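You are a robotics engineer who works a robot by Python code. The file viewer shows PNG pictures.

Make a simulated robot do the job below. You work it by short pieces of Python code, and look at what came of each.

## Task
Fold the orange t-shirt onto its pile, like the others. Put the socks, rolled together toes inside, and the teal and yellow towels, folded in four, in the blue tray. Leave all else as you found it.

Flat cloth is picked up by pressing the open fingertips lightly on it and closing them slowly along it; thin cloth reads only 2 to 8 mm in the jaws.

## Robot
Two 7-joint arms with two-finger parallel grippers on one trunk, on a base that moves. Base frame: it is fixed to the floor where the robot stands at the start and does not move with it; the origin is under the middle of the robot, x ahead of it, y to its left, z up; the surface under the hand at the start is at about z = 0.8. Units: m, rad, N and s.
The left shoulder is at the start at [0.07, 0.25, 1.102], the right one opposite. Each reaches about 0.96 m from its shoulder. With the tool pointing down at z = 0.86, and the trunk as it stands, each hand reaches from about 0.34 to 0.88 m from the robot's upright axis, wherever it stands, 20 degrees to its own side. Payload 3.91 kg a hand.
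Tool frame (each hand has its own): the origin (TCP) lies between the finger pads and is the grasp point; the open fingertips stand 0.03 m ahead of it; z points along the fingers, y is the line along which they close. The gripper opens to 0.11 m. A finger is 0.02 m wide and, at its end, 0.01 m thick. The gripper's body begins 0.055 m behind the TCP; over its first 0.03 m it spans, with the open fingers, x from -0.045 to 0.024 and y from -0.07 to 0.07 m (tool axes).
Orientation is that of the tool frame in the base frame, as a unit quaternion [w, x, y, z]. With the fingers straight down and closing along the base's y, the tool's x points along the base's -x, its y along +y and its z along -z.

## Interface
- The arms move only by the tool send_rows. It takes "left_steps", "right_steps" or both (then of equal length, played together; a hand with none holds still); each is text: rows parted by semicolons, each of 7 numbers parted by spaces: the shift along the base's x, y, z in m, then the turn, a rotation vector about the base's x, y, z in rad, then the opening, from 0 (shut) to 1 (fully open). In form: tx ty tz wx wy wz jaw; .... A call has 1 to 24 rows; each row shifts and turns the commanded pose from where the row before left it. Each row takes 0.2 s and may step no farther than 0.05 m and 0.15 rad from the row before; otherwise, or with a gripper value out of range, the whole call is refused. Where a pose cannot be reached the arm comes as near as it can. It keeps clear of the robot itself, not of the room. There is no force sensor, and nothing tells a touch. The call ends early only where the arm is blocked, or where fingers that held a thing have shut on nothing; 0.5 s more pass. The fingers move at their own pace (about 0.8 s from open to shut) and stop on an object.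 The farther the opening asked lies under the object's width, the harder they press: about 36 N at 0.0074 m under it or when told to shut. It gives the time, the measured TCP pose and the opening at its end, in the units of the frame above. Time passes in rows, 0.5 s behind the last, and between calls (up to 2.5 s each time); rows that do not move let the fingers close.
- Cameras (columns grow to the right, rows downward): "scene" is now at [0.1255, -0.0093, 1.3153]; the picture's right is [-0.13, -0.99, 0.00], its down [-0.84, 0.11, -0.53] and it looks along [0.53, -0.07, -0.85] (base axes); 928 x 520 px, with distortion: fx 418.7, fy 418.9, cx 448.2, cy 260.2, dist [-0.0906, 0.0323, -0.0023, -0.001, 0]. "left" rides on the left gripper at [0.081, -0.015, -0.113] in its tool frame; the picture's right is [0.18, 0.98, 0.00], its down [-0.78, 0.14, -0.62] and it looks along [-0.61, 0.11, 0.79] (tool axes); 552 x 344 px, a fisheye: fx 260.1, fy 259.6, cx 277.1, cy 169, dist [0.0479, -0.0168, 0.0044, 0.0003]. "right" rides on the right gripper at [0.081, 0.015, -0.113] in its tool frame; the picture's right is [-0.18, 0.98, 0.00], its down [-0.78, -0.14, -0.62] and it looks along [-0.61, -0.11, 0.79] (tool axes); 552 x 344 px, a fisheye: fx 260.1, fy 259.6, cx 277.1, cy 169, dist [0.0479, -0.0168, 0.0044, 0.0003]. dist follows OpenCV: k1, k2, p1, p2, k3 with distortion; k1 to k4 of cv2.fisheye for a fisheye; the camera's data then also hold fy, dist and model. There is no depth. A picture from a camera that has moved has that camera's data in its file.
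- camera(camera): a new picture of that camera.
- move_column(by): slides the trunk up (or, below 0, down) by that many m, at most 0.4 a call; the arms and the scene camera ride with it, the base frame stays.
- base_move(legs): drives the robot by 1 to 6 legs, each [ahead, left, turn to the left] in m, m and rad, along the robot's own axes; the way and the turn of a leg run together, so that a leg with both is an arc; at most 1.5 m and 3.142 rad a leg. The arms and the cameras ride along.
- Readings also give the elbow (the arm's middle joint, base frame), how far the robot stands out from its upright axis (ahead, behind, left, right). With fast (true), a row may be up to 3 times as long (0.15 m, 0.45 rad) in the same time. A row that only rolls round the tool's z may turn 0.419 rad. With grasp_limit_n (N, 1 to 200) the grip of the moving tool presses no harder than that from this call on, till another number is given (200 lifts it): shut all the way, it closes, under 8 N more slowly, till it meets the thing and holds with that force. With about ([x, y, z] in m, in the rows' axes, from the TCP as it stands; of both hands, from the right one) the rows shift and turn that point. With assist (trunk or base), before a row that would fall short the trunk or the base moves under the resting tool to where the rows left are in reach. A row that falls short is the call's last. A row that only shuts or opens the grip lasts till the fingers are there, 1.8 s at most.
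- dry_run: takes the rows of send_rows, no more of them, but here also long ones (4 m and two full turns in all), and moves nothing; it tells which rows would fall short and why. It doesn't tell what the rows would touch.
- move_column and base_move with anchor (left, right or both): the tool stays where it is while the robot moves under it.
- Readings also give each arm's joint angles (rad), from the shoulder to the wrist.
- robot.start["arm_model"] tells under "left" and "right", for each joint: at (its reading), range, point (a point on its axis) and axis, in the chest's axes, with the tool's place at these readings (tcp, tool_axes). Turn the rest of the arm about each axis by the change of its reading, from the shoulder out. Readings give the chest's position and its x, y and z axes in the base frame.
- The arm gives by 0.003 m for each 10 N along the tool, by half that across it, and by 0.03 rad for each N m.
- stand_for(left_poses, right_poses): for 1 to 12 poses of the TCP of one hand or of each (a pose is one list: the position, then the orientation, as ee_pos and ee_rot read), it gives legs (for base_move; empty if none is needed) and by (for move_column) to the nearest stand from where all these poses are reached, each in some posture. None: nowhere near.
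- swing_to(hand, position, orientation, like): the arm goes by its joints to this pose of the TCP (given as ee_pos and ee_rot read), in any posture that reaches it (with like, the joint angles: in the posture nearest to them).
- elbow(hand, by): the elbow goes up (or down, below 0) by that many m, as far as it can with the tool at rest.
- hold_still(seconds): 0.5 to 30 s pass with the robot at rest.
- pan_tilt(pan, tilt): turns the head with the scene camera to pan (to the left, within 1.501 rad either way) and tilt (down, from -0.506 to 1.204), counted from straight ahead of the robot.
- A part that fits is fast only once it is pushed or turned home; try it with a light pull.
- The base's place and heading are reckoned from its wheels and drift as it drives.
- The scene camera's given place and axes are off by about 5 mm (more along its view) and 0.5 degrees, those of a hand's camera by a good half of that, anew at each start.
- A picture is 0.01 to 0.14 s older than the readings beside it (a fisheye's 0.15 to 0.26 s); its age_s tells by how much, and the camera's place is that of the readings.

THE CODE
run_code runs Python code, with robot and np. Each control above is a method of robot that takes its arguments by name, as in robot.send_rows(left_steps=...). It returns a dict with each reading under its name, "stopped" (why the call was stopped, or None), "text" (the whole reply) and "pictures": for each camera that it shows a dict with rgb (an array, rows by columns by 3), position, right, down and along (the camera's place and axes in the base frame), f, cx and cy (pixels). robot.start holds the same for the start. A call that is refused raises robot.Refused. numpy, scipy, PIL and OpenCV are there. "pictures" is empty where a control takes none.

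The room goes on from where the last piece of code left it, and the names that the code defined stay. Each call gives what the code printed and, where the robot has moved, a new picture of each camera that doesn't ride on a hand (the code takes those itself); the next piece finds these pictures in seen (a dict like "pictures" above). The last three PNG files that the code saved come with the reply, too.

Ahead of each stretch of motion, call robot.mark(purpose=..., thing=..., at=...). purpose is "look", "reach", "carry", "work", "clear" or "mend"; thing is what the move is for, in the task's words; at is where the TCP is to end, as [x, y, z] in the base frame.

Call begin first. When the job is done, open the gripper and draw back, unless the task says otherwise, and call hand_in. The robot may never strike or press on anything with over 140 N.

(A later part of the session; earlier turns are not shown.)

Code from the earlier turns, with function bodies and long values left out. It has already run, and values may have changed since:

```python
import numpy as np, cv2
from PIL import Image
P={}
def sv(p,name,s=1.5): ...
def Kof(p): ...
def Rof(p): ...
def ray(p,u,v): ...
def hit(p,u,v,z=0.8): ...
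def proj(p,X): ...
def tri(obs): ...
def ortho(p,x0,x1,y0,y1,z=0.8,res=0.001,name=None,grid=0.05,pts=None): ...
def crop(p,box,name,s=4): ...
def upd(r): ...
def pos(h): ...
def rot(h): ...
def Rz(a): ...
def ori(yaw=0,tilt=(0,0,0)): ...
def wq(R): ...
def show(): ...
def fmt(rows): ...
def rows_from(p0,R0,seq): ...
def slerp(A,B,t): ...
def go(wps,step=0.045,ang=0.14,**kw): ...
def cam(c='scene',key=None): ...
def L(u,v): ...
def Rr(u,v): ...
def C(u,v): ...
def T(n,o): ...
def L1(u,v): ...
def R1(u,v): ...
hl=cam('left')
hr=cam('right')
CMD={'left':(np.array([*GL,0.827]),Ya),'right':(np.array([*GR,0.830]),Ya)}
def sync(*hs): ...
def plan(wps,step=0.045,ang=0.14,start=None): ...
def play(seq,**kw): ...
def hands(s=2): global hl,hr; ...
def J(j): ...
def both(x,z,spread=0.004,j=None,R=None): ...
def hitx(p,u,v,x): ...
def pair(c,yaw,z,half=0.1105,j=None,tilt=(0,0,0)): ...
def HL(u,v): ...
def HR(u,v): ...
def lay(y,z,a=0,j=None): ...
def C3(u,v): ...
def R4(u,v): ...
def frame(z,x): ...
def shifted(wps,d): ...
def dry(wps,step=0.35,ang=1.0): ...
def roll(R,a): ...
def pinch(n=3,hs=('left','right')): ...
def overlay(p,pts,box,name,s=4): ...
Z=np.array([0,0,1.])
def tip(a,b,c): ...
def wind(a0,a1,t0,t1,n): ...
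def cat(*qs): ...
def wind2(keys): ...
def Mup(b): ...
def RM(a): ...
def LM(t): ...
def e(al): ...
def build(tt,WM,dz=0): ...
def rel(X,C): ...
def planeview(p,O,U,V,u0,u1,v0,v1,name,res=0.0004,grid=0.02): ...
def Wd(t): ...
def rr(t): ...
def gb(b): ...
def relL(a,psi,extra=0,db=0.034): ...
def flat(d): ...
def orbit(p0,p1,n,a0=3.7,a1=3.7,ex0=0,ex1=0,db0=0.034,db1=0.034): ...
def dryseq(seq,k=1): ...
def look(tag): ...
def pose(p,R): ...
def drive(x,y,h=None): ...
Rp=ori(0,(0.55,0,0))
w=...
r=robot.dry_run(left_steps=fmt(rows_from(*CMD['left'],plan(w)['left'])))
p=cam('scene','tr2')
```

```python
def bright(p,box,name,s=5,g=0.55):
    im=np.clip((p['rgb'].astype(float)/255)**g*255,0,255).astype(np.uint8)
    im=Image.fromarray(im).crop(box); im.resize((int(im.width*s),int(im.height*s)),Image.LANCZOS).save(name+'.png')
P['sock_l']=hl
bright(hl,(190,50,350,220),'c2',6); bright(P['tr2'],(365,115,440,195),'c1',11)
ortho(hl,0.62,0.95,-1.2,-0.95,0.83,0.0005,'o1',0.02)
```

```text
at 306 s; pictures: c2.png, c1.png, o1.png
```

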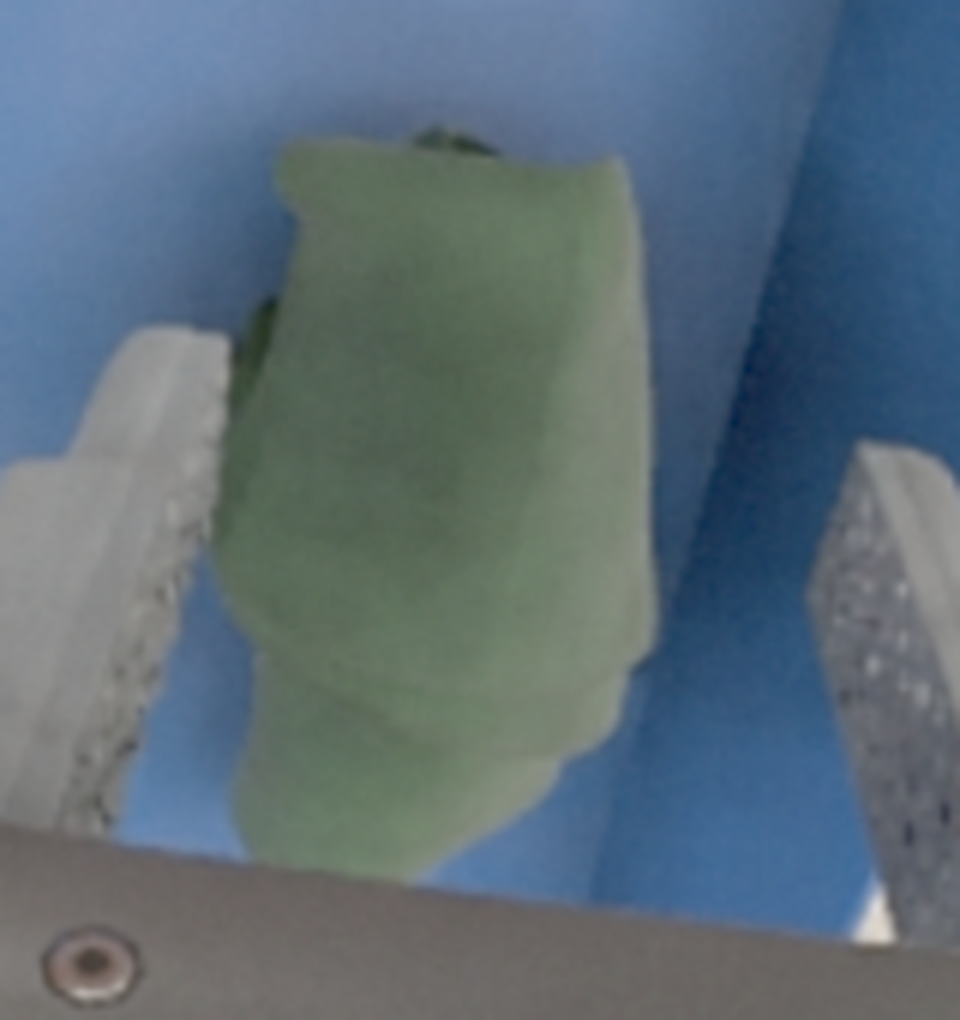

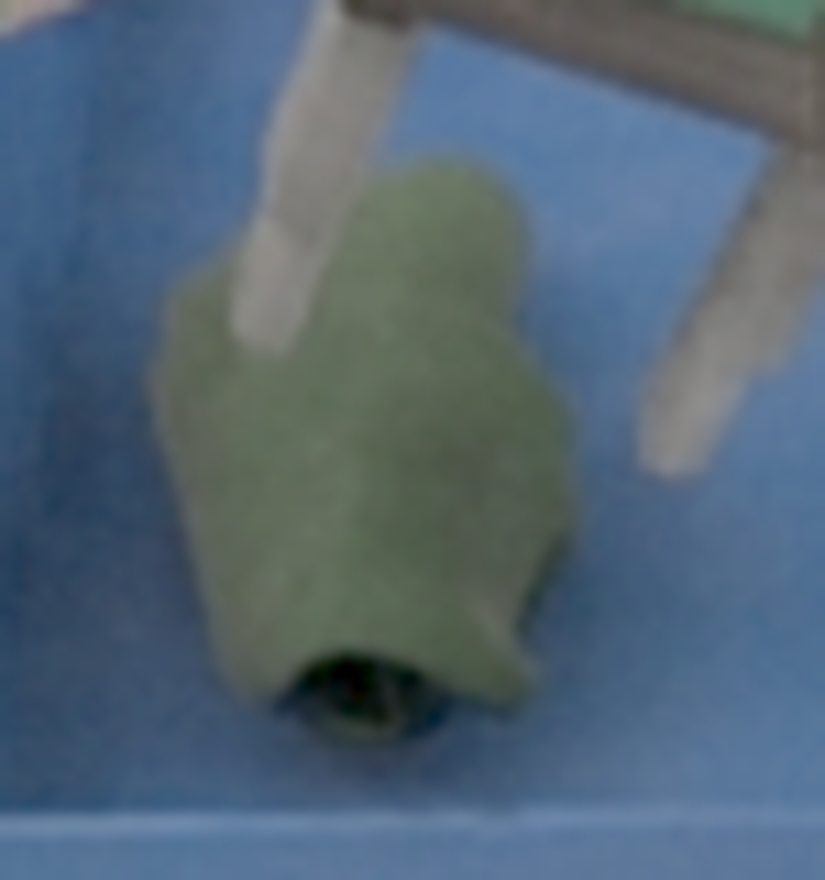

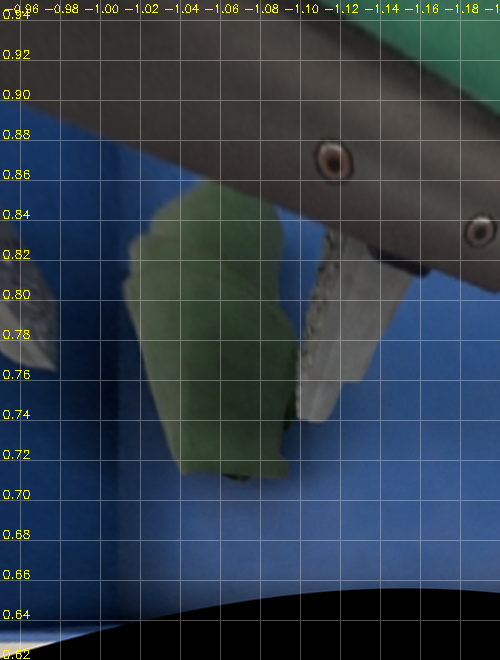

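```python
robot.mark(purpose='clear',thing='socks',at=[0.62,-0.95,1.05])
go([{'left':([0.69,-1.07,1.0],ori(0,(0.22,0,0)),0.55)},{'left':([0.62,-0.95,1.05],ori(0),0.5)}])
robot.mark(purpose='reach',thing='teal towel',at=[0.62,-0.08,1.05])
drive(0.0,-0.28)
p=cam('scene','t1'); P['t1l']=cam('left'); hands()
```

```text
left rows 6 at [ 0.6197 -0.9478  1.0501] err [-0.0003  0.0022  0.0001] rot err 0.006 open 0.056
left [ 0.6181 -0.0656  1.0491] z [ 0.002 -0.006 -1.   ] y [-0.012  1.    -0.006] open 0.056 q [1.325, 0.691, -1.236, 1.646, 1.391, -1.751, 0.911] elb [0.3711, 0.207, 1.1769]
right [ 0.5334 -0.6387  1.0397] z [ 0.  0. -1.] y [ 0.971 -0.239  0.   ] open 0.0555 q [1.693, 1.129, -1.766, 1.918, -1.553, 1.468, -0.538] elb [0.256, -0.8878, 1.268]
base [-0.0088, -0.288, 0.007] chest [-0.0025, -0.2855, 1.2484] t 313.1 stopped None
at 313 s; pictures: scene, hands.png
```

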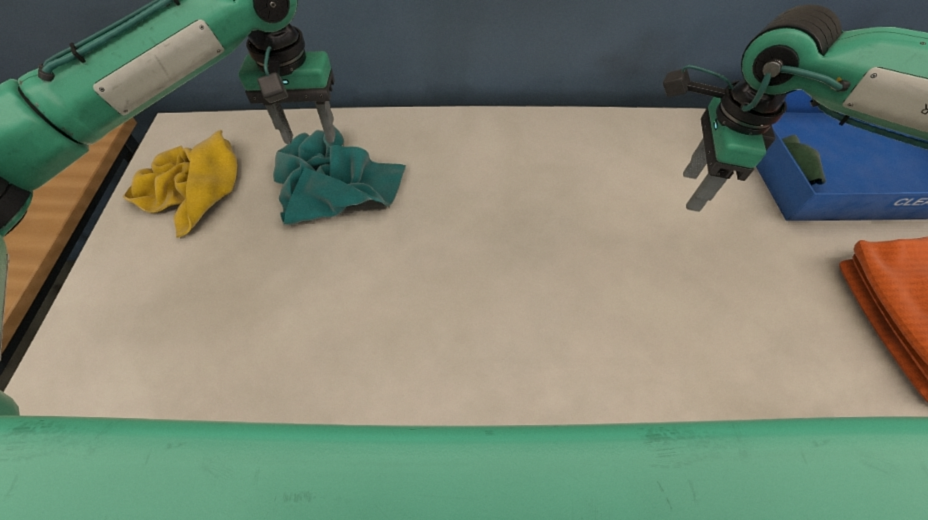

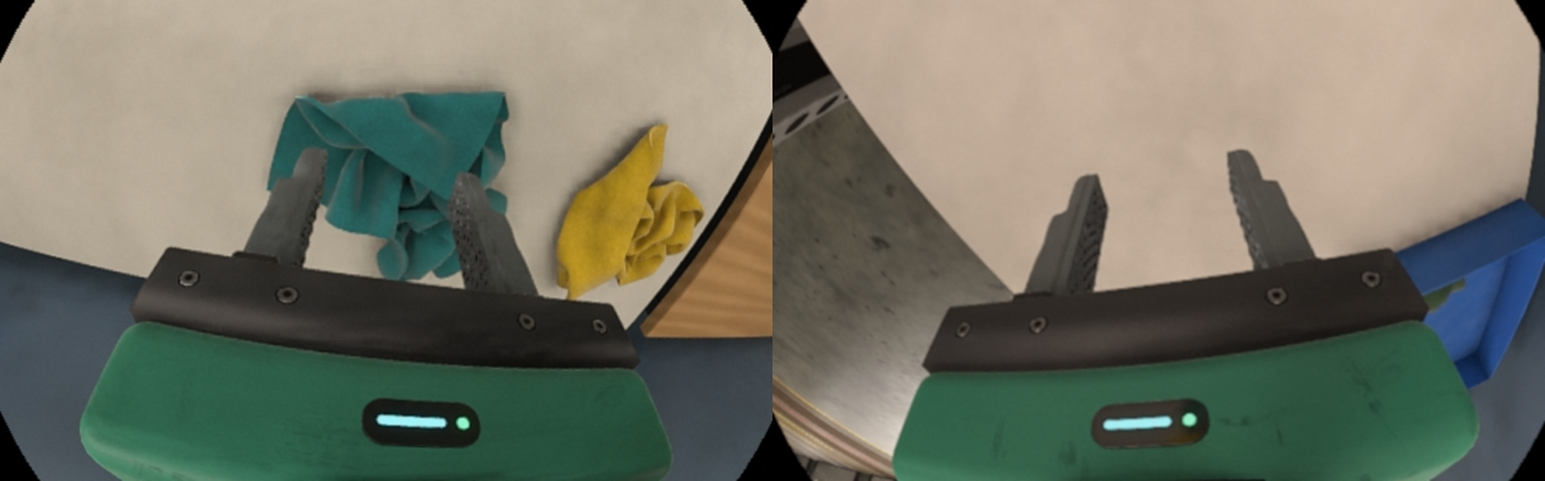

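```python
bright(P['t1'],(260,115,420,235),'c1',8,0.65)
ortho(P['t1l'],0.58,0.98,-0.27,0.13,0.82,0.0004,'o1',0.05)
bright(P['tw0'],(460,80,600,190),'c2',8,0.65)
```

```text
at 313 s; pictures: c1.png, o1.png, c2.png
```

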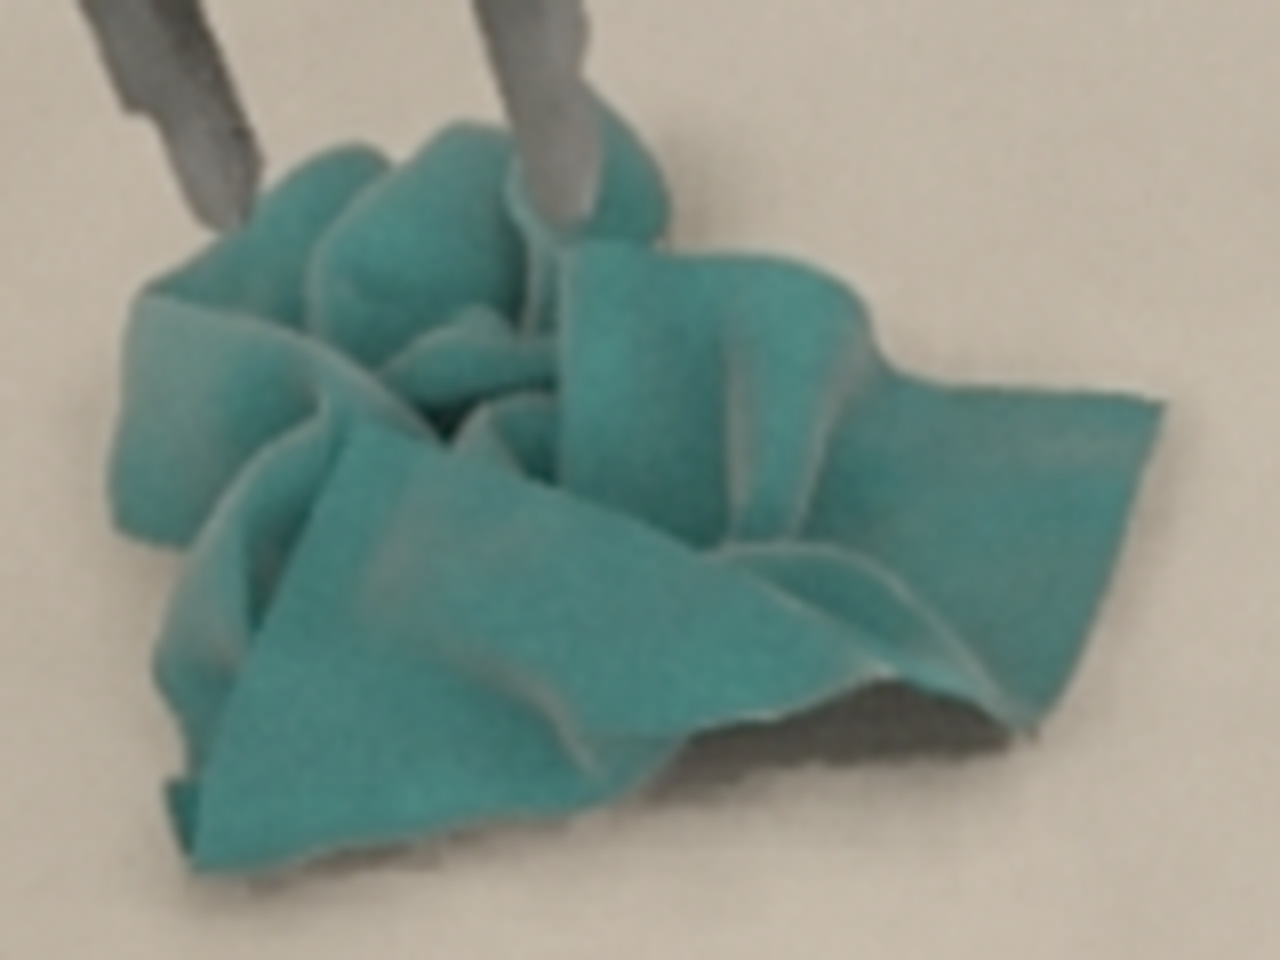

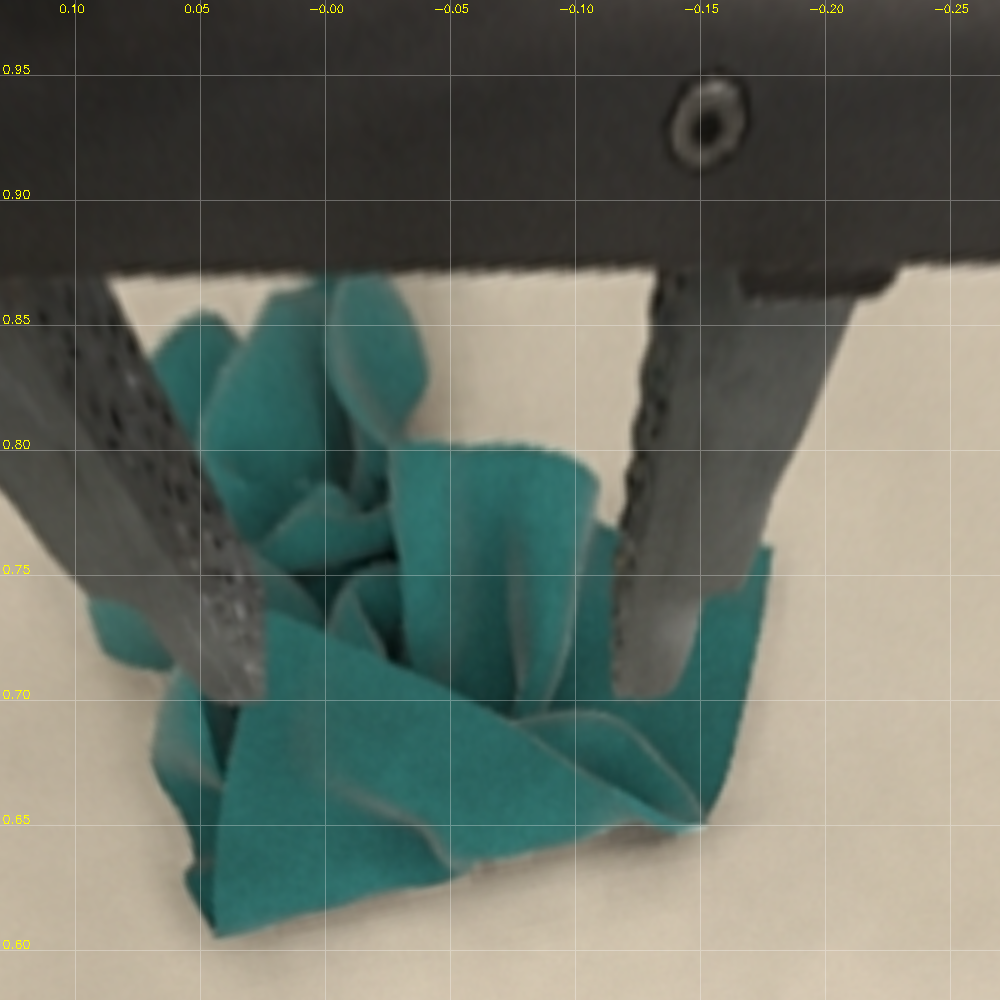

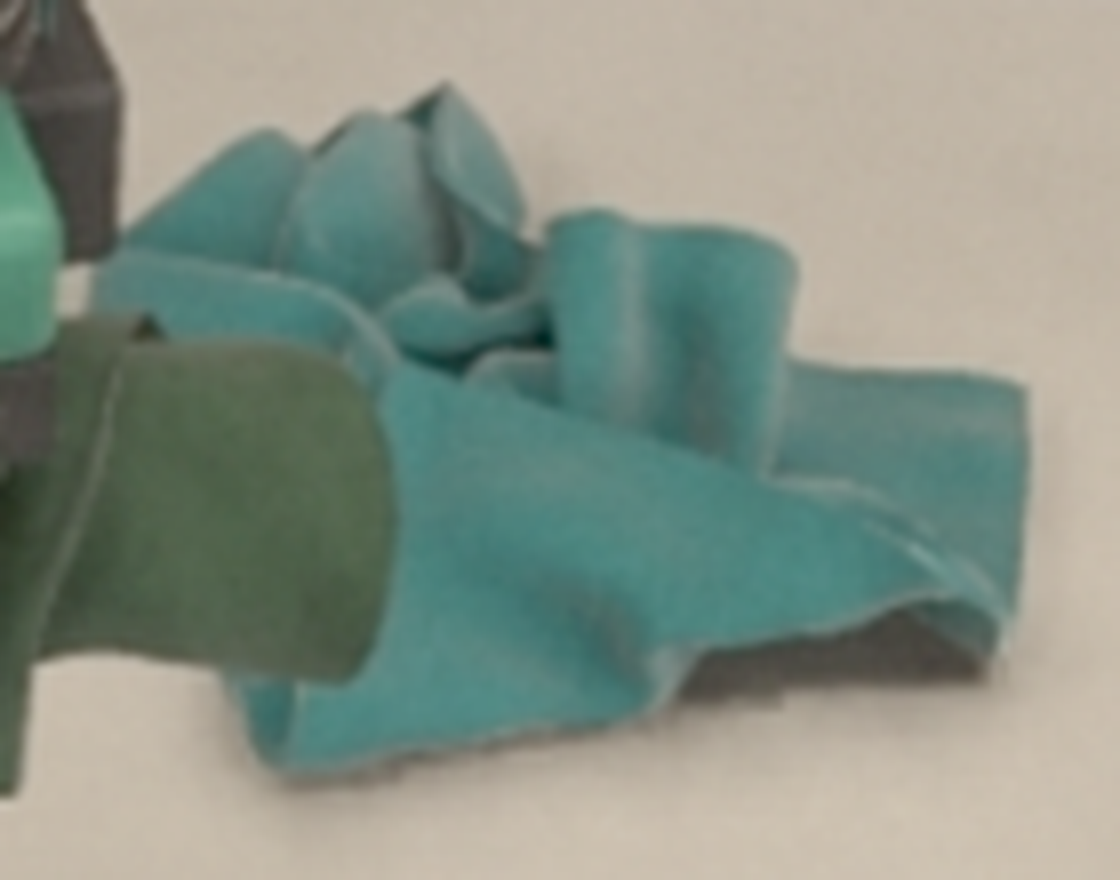

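```python
p=P['t1']; l=P['t1l']
def o2px(pic,X,Y,x1,y1,res,z):  # ortho pixel -> picture pixel
    return proj(pic,np.array([[x1-Y*res,y1-X*res,z]]))[0]
f8=lambda u,v:(260+u/8,115+v/8)
for nm,a,b in [('A',(1167,402),(773,547)),('C',(197,868),(216,937)),('D',(1035,735),(707,827)),('hump',(880,672),(630,820)),('cross',(700,548),(510,718)),('ridge',(570,245),(393,445))]:
    T(nm,[(p,*f8(*a)),(l,*o2px(l,*b,0.98,0.13,0.0004,0.82))])
for z in (0.83,0.85,0.87): print(z,hit(p,*f8(352,422),z))
B0=np.array([-0.0088,-0.288,0]); 
for bx,by in [(0.0,-0.08),(0.01,-0.05)]:
    d=B0-np.array([bx,by,0])
    dry([{'right':(np.array([0.72,-0.2,0.97])+d,ori(-0.2),None),'left':(np.array([0.70,0.1,0.97])+d,ori(0,(-0.7,0,0)),None)},
         {'right':(np.array([0.755,-0.15,0.832])+d,ori(-0.2),None),'left':(np.array([0.71,0.02,0.86])+d,ori(0,(-0.7,0,0)),None)}])
```

```text
A [ 0.7737 -0.1859  0.8088] [0.0051 0.0051]
C [0.6039 0.0368 0.8292] [0.0033 0.0033]
D [ 0.6558 -0.159   0.8114] [0.0054 0.0054]
hump [ 0.6485 -0.1245  0.8433] [0.0065 0.0065]
cross [ 0.6811 -0.0788  0.8531] [0.0052 0.0052]
ridge [ 0.7616 -0.0395  0.8775] [0.0048 0.0048]
0.83 [0.75135425 0.02441771 0.83      ]
0.85 [0.73139679 0.01465897 0.85      ]
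0.87 [0.71143933 0.00490023 0.87      ]
3 rows: every row is in reach
3 rows: every row is in reach
at 313 s; pictures: scene
```

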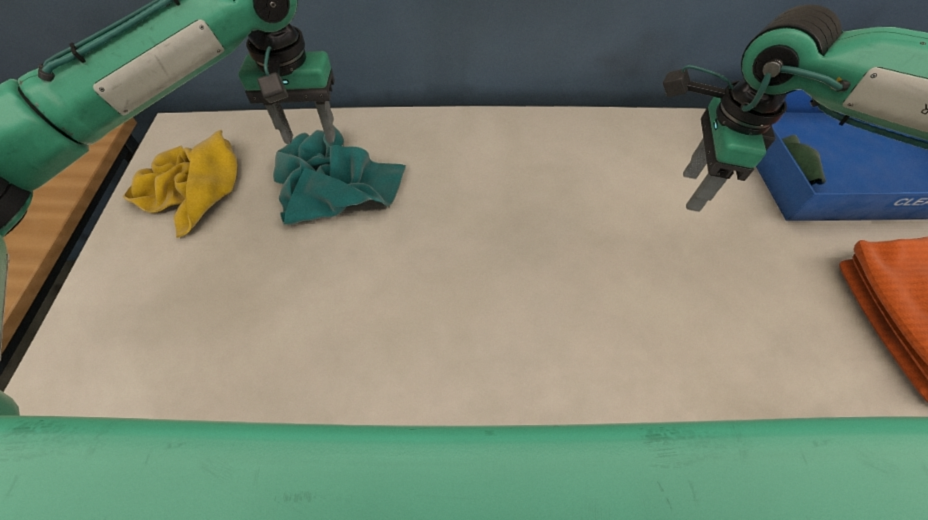

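```python
robot.mark(purpose='reach',thing='teal towel',at=[0.70,0.12,0.97])
drive(0.005,-0.075)
P['t2']=cam('scene')
RLb=ori(0,(-0.75,0,0))
w=[{'right':([0.72,-0.17,0.95],ori(-0.2),0.42),'left':([0.69,0.115,0.965],RLb,0.35)}]
dry(w); go(w); show()
P['t3']=cam('scene'); hands(); P['t3l']=hl; P['t3r']=hr
bright(P['t2'],(370,115,530,235),'c1',8,0.65)
```

```text
left [0.6323 0.1435 1.0494] z [ 0.    -0.004 -1.   ] y [-0.014  1.    -0.004] open 0.056 q [1.325, 0.691, -1.236, 1.646, 1.391, -1.751, 0.911] elb [0.3842, 0.4159, 1.177]
right [ 0.5481 -0.4298  1.0392] z [ 0.002  0.001 -1.   ] y [ 0.971 -0.239  0.001] open 0.0555 q [1.693, 1.129, -1.766, 1.918, -1.553, 1.468, -0.538] elb [0.2701, -0.6781, 1.268]
base [0.0074, -0.0757, 0.013] chest [0.0118, -0.0772, 1.2483] t 315.2 stopped None
2 rows: every row is in reach
left rows 12 at [0.6893 0.1131 0.9658] err [-0.0007 -0.0019  0.0008] rot err 0.005 open 0.0381
right rows 12 at [ 0.7196 -0.1721  0.9506] err [-0.0004 -0.0021  0.0006] rot err 0.006 open 0.0466
left [0.6893 0.1131 0.9658] z [ 0.003 -0.683 -0.731] y [-0.003  0.731 -0.683] open 0.0381 q [0.991, 0.654, -0.96, 1.339, 1.742, -1.306, 0.454] elb [0.352, 0.406, 1.0811]
right [ 0.7196 -0.1721  0.9506] z [-0.004  0.002 -1.   ] y [0.195 0.981 0.002] open 0.0466 q [1.494, 0.333, -1.731, 1.178, -1.566, 1.368, -2.086] elb [0.463, -0.4351, 1.217]
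base [0.0073, -0.0758, 0.011] chest [0.0129, -0.077, 1.2498] t 318.9 stopped None
at 319 s; pictures: scene, hands.png, c1.png
```

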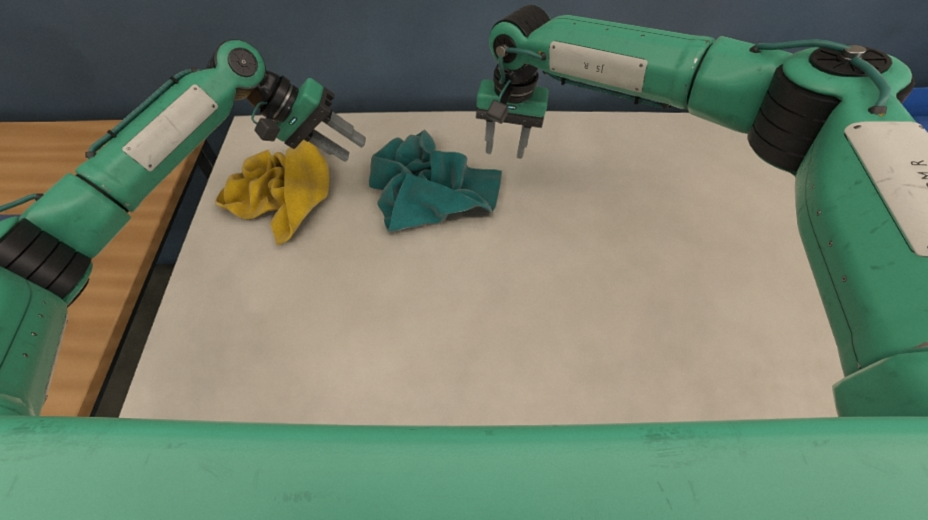

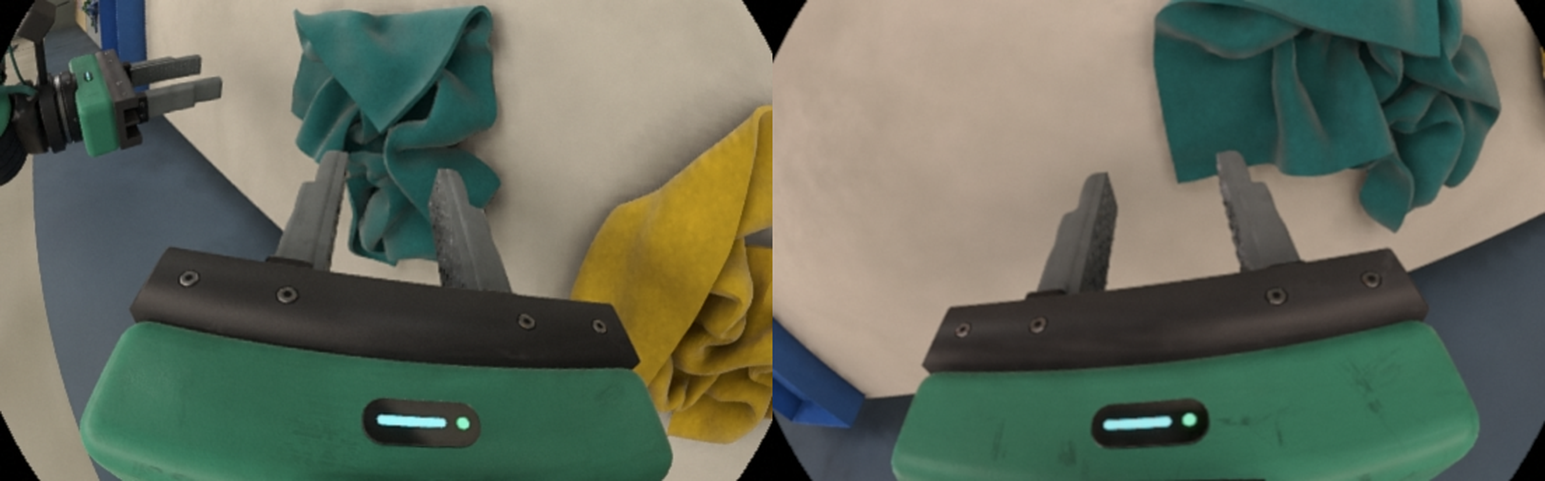

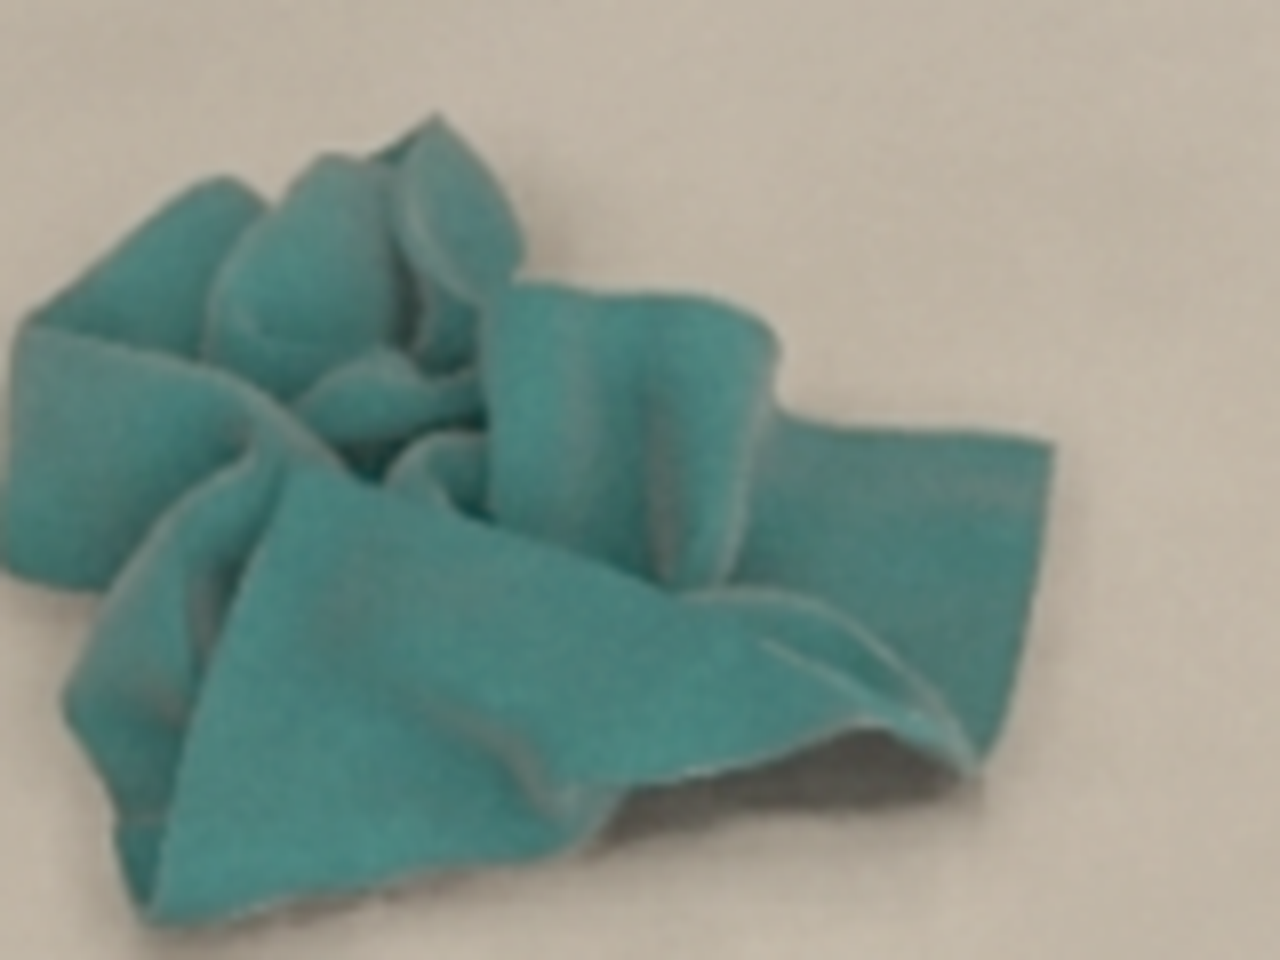

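```python
bright(hl,(195,0,375,140),'c1',7,0.6); bright(hr,(260,0,530,180),'c2',5,0.6); bright(P['t3'],(360,120,520,240),'c3',8,0.65)
```

```text
at 319 s; pictures: c1.png, c2.png, c3.png
```

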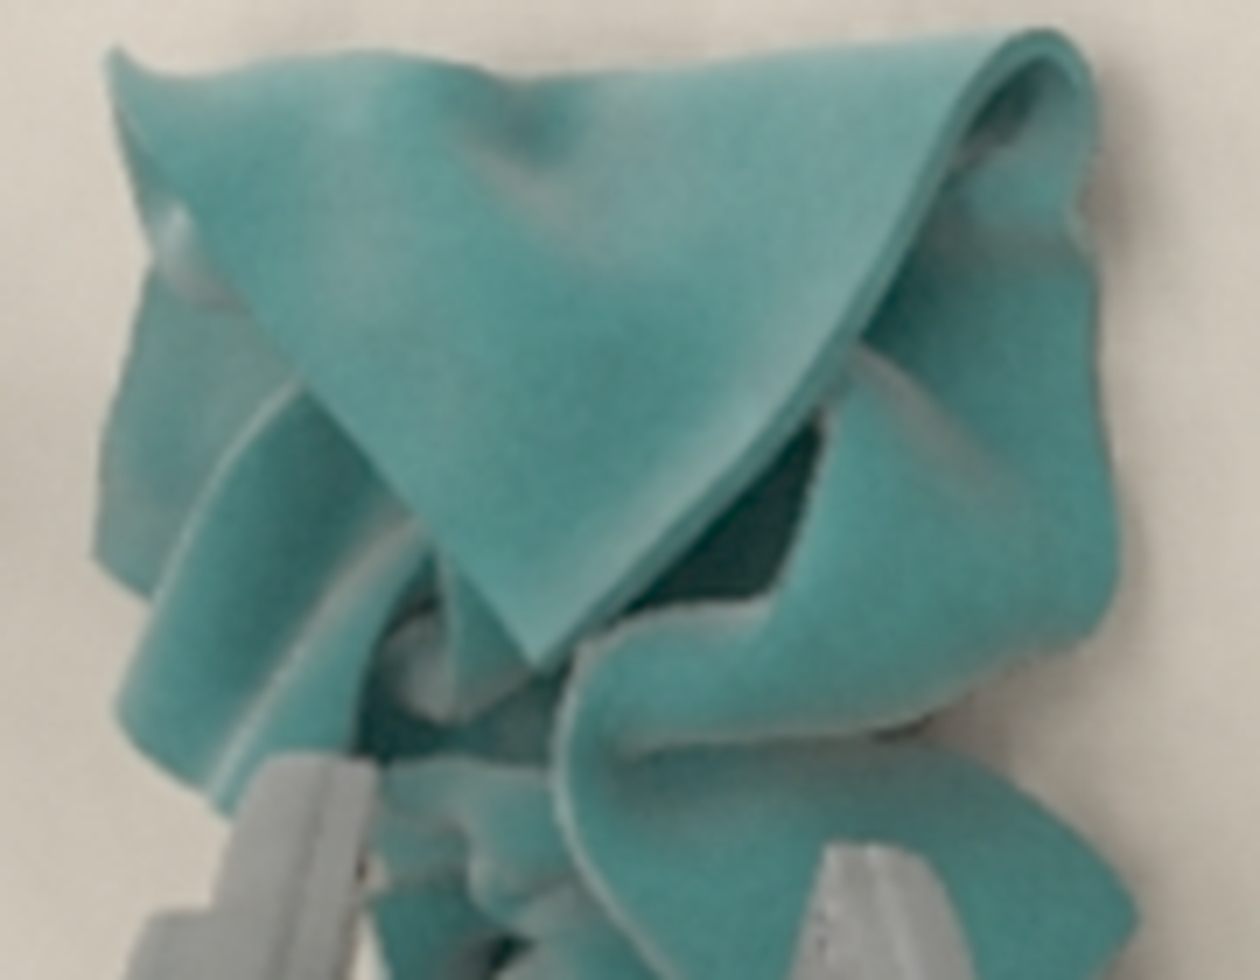

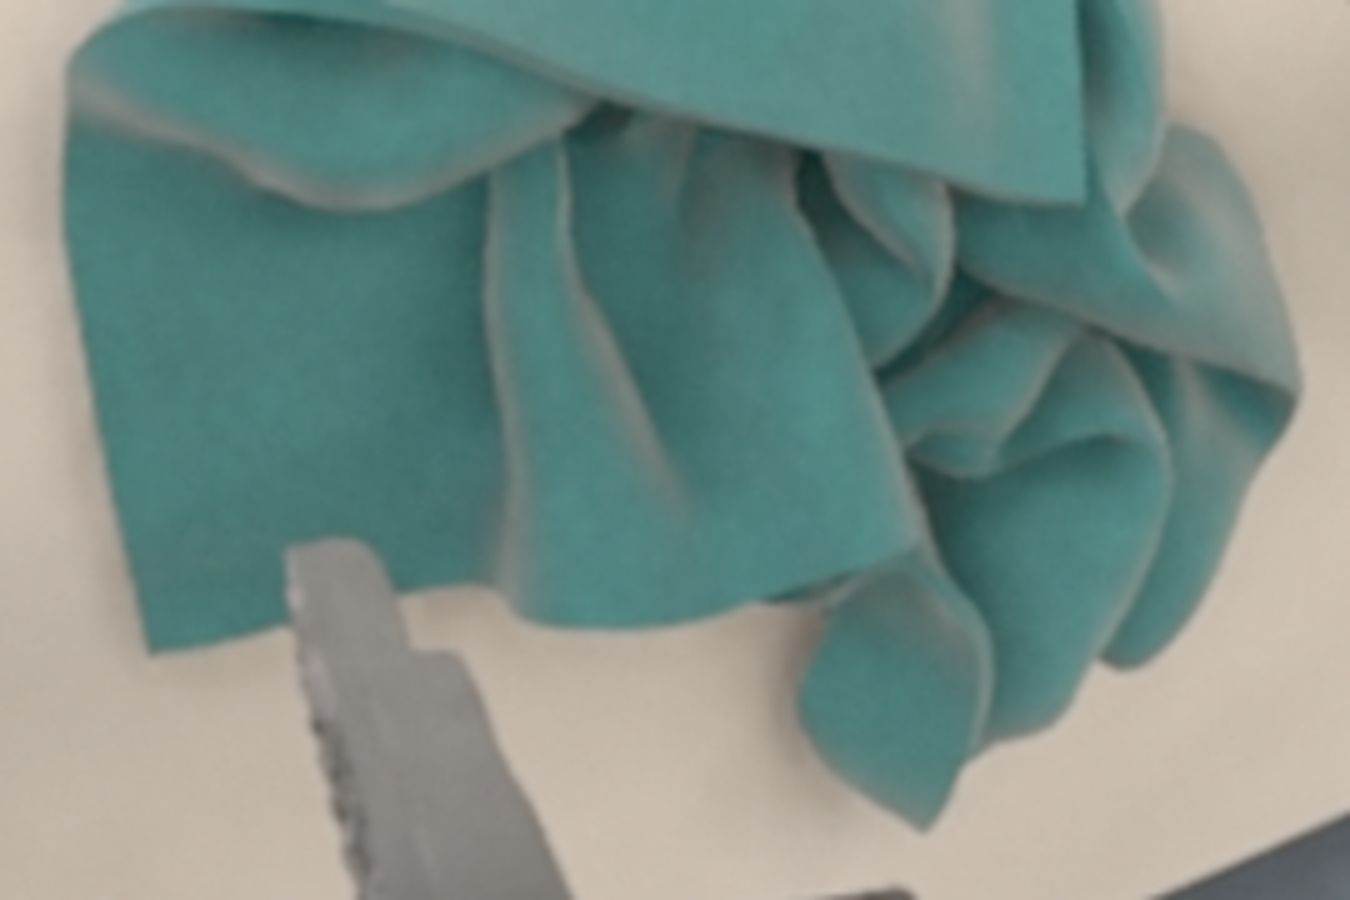

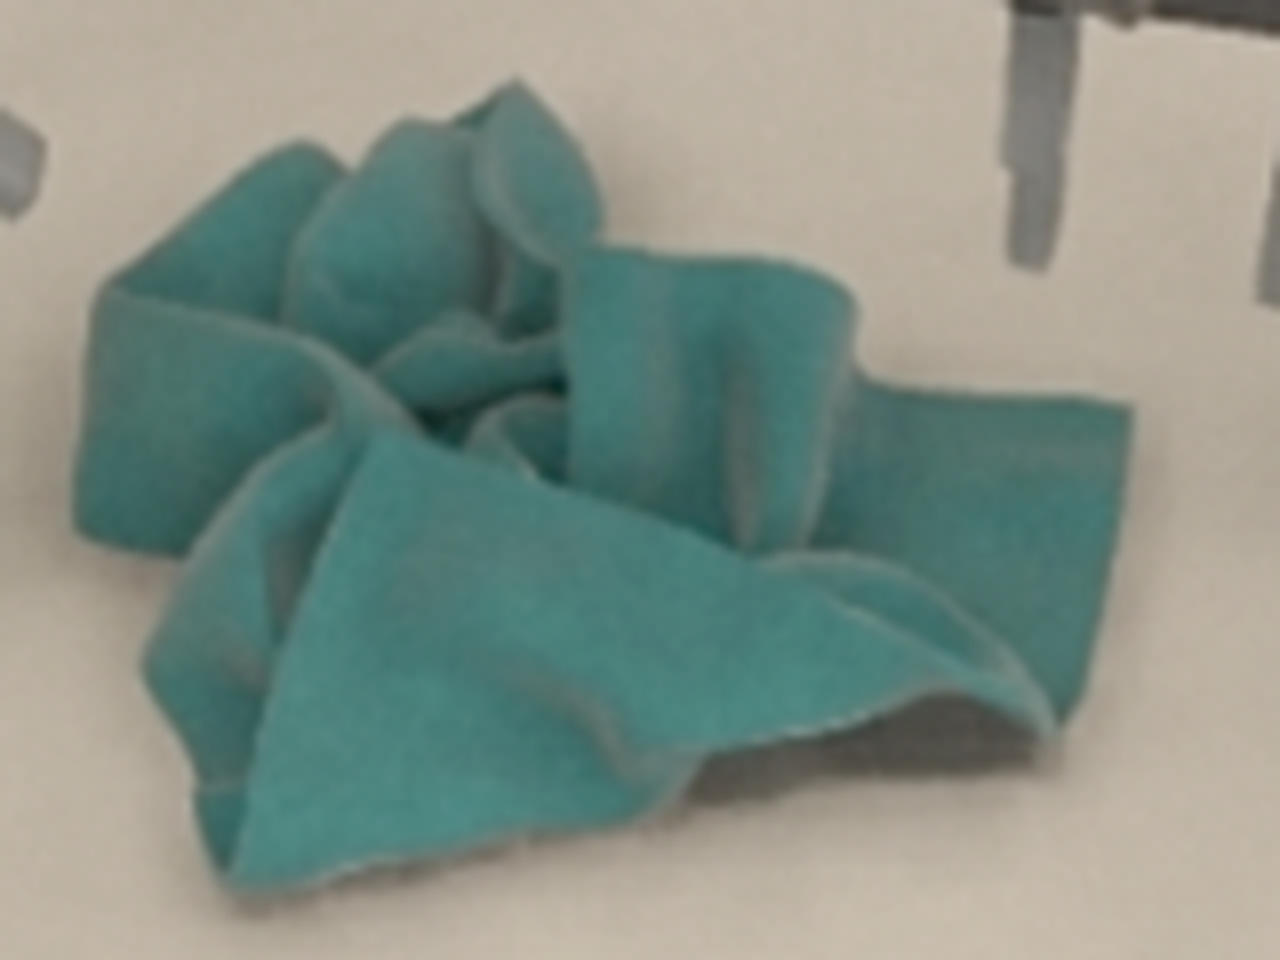

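```python
s=P['t3']
L=lambda u,v:(hl,195+u/7,v/7); Rr=lambda u,v:(hr,260+u/5,v/5); Sx=lambda u,v:(s,360+u/8,120+v/8)
T('B',[L(538,662),Rr(1084,204),Sx(375,430)])
T('B lr',[L(538,662),Rr(1084,204)])
T('A',[L(95,555),Rr(150,655),Sx(1132,405)])
T('A rs',[Rr(150,655),Sx(1132,405)]); print('A r', hit(*Rr(150,655),0.804))
T('C',[L(1035,30),Sx(232,880)])
T('valley tip',[L(620,760),Rr(1180,300),Sx(330,410)])
T('ridge knee',[L(775,600),Sx(255,465)])
T('D',[L(115,48),Sx(1055,738)])
T('far tip',[Rr(928,830),Sx(518,80)])
# hem line B-C: intersect planes
for u,v in [(650,575),(760,455),(850,330),(930,180)]:
    o,d=hl['position'],ray(*L(u,v)); 
    d=d[1] if isinstance(d,tuple) else d
    ts=np.linspace(0.1,0.4,601); X=o+ts[:,None]*d; uv=(proj(s,X)-[360,120])*8
    poly=np.array([(375,430),(340,500),(300,590),(270,690),(250,790),(232,880)],float)
    pp=np.vstack([np.linspace(poly[i],poly[i+1],40) for i in range(5)])
    dd=np.linalg.norm(uv[:,None]-pp[None],axis=2).min(1); print(np.round(X[dd.argmin()],4),dd.min().round(1))
```

```text
B [0.7158 0.011  0.8634] [0.0056 0.0047 0.0018]
B lr [0.7154 0.0122 0.8629] [0.0051 0.0051]
A [ 0.7749 -0.1829  0.811 ] [0.0082 0.0059 0.0039]
A rs [ 0.784  -0.1842  0.8058] [0.0023 0.0023]
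A r [ 0.78488856 -0.18210527  0.804     ]
C [0.6069 0.0419 0.8233] [0.0028 0.0028]
valley tip [0.7293 0.0266 0.8627] [0.0102 0.0138 0.006 ]
ridge knee [0.6947 0.0421 0.8614] [0.0103 0.0103]
D [ 0.6426 -0.1552  0.8341] [0.0024 0.0024]
far tip [ 0.8618 -0.019   0.8522] [0.0018 0.0018]
[0.6944 0.0213 0.8508] 0.9
[0.6735 0.0294 0.842 ] 0.4
[0.6531 0.0341 0.8343] 0.6
[0.6296 0.0374 0.8288] 0.5
at 319 s; pictures: none, as the robot has not moved
```

```python
def alongpoly(a,pic,poly,conv,t0=0.08,t1=0.5):
    o=a[0]['position']; d=ray(*a); d=d[1] if isinstance(d,tuple) else d
    X=o+np.linspace(t0,t1,841)[:,None]*d; uv=proj(pic,X)
    poly=np.array([conv(*q)[1:] for q in poly],float)
    pp=np.vstack([np.linspace(poly[i],poly[i+1],40) for i in range(len(poly)-1)])
    dd=np.linalg.norm(uv[:,None]-pp[None],axis=2).min(1); return np.round(X[dd.argmin()],4),dd.min().round(1)
T('knee',[L(775,600),Sx(265,565)])
T('left bulge',[L(1110,600),Sx(145,660)])
T('ridge under hem',[L(835,390),Sx(275,650)])
print('ridge2',[alongpoly(L(u,v),s,[(330,420),(255,465),(200,540),(145,660)],Sx) for u,v in [(650,748),(780,735),(900,715)]])
print('crest',[alongpoly(L(u,v),s,[(110,290),(300,345),(370,385),(420,430)],Sx) for u,v in [(560,760),(565,690),(590,870)]])
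T('loop',[Rr(948,230),Sx(490,410)]); T('loop2',[Rr(948,230),L(450,715)])
print('far edge',[alongpoly(Rr(u,v),s,[(375,430),(440,450),(600,500),(750,560),(900,640)],Sx) for u,v in [(980,195),(820,150),(600,95)]])
```

```text
knee [0.6934 0.0372 0.8408] [0.0001 0.0001]
left bulge [0.6839 0.0722 0.8113] [0.0034 0.0034]
ridge under hem [0.6638 0.0343 0.8389] [0.0033 0.0033]
ridge2 [(array([0.7165, 0.033 , 0.8573]), np.float64(0.0)), (array([0.7104, 0.0468, 0.8455]), np.float64(0.1)), (array([0.7049, 0.0574, 0.8314]), np.float64(0.0))]
crest [(array([0.7366, 0.0022, 0.8391]), np.float64(1.6)), (array([0.7222, 0.0036, 0.8432]), np.float64(5.6)), (array([0.7543, 0.011 , 0.8362]), np.float64(0.1))]
loop [ 0.7181 -0.0193  0.8688] [0.0007 0.0007]
loop2 [ 0.7267 -0.0095  0.8541] [0.0033 0.0033]
far edge [(array([ 0.7171, -0.0049,  0.857 ]), np.float64(0.1)), (array([ 0.7022, -0.037 ,  0.8587]), np.float64(0.1)), (array([ 0.6845, -0.0732,  0.8586]), np.float64(0.0))]
at 319 s; pictures: none, as the robot has not moved
```

```python
t=0.85; zt=np.array([-np.sin(0.3)*np.sin(t),-np.cos(0.3)*np.sin(t),-np.cos(t)])
RB=frame(zt,np.array([-0.93,0.29,-0.15])); M=RB.as_matrix(); print(np.round(M,3))
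wB=0.036; Q=np.array([0.688,0.010,0.829]); TB=Q-0.03*M[:,2]-wB/2*M[:,1]; print(TB)
AP=np.array([0.771,-0.152,0.833])
w=[{'left':(TB-0.045*M[:,2],RB,wB/0.11),'right':(AP+0.025*Z,ori(-0.2),0.37),'step':0.03}]
dry(w+[{'left':(TB,RB,None),'right':(AP,ori(-0.2),None)}])
robot.mark(purpose='reach',thing='teal towel',at=list(TB))
go(w); hands(); P['t4l']=hl;P['t4r']=hr; P['t4']=cam('scene'); bright(hl,(170,40,400,220),'c1',5,0.6); bright(P['t4'],(340,100,540,240),'c3',6,0.65)
```

```text
[[-0.926  0.305 -0.222]
 [ 0.367  0.592 -0.718]
 [-0.087 -0.746 -0.66 ]]
[0.68917237 0.02087888 0.86223064]
5 rows: every row is in reach
left rows 4 at [0.6983 0.0513 0.8919] err [-0.0009 -0.0019 -0.    ] rot err 0.004 open 0.035
right rows 4 at [ 0.7711 -0.1533  0.858 ] err [ 0.0001 -0.0013  0.    ] rot err 0.005 open 0.0405
at 321 s; pictures: scene, hands.png, c1.png, c3.png
```

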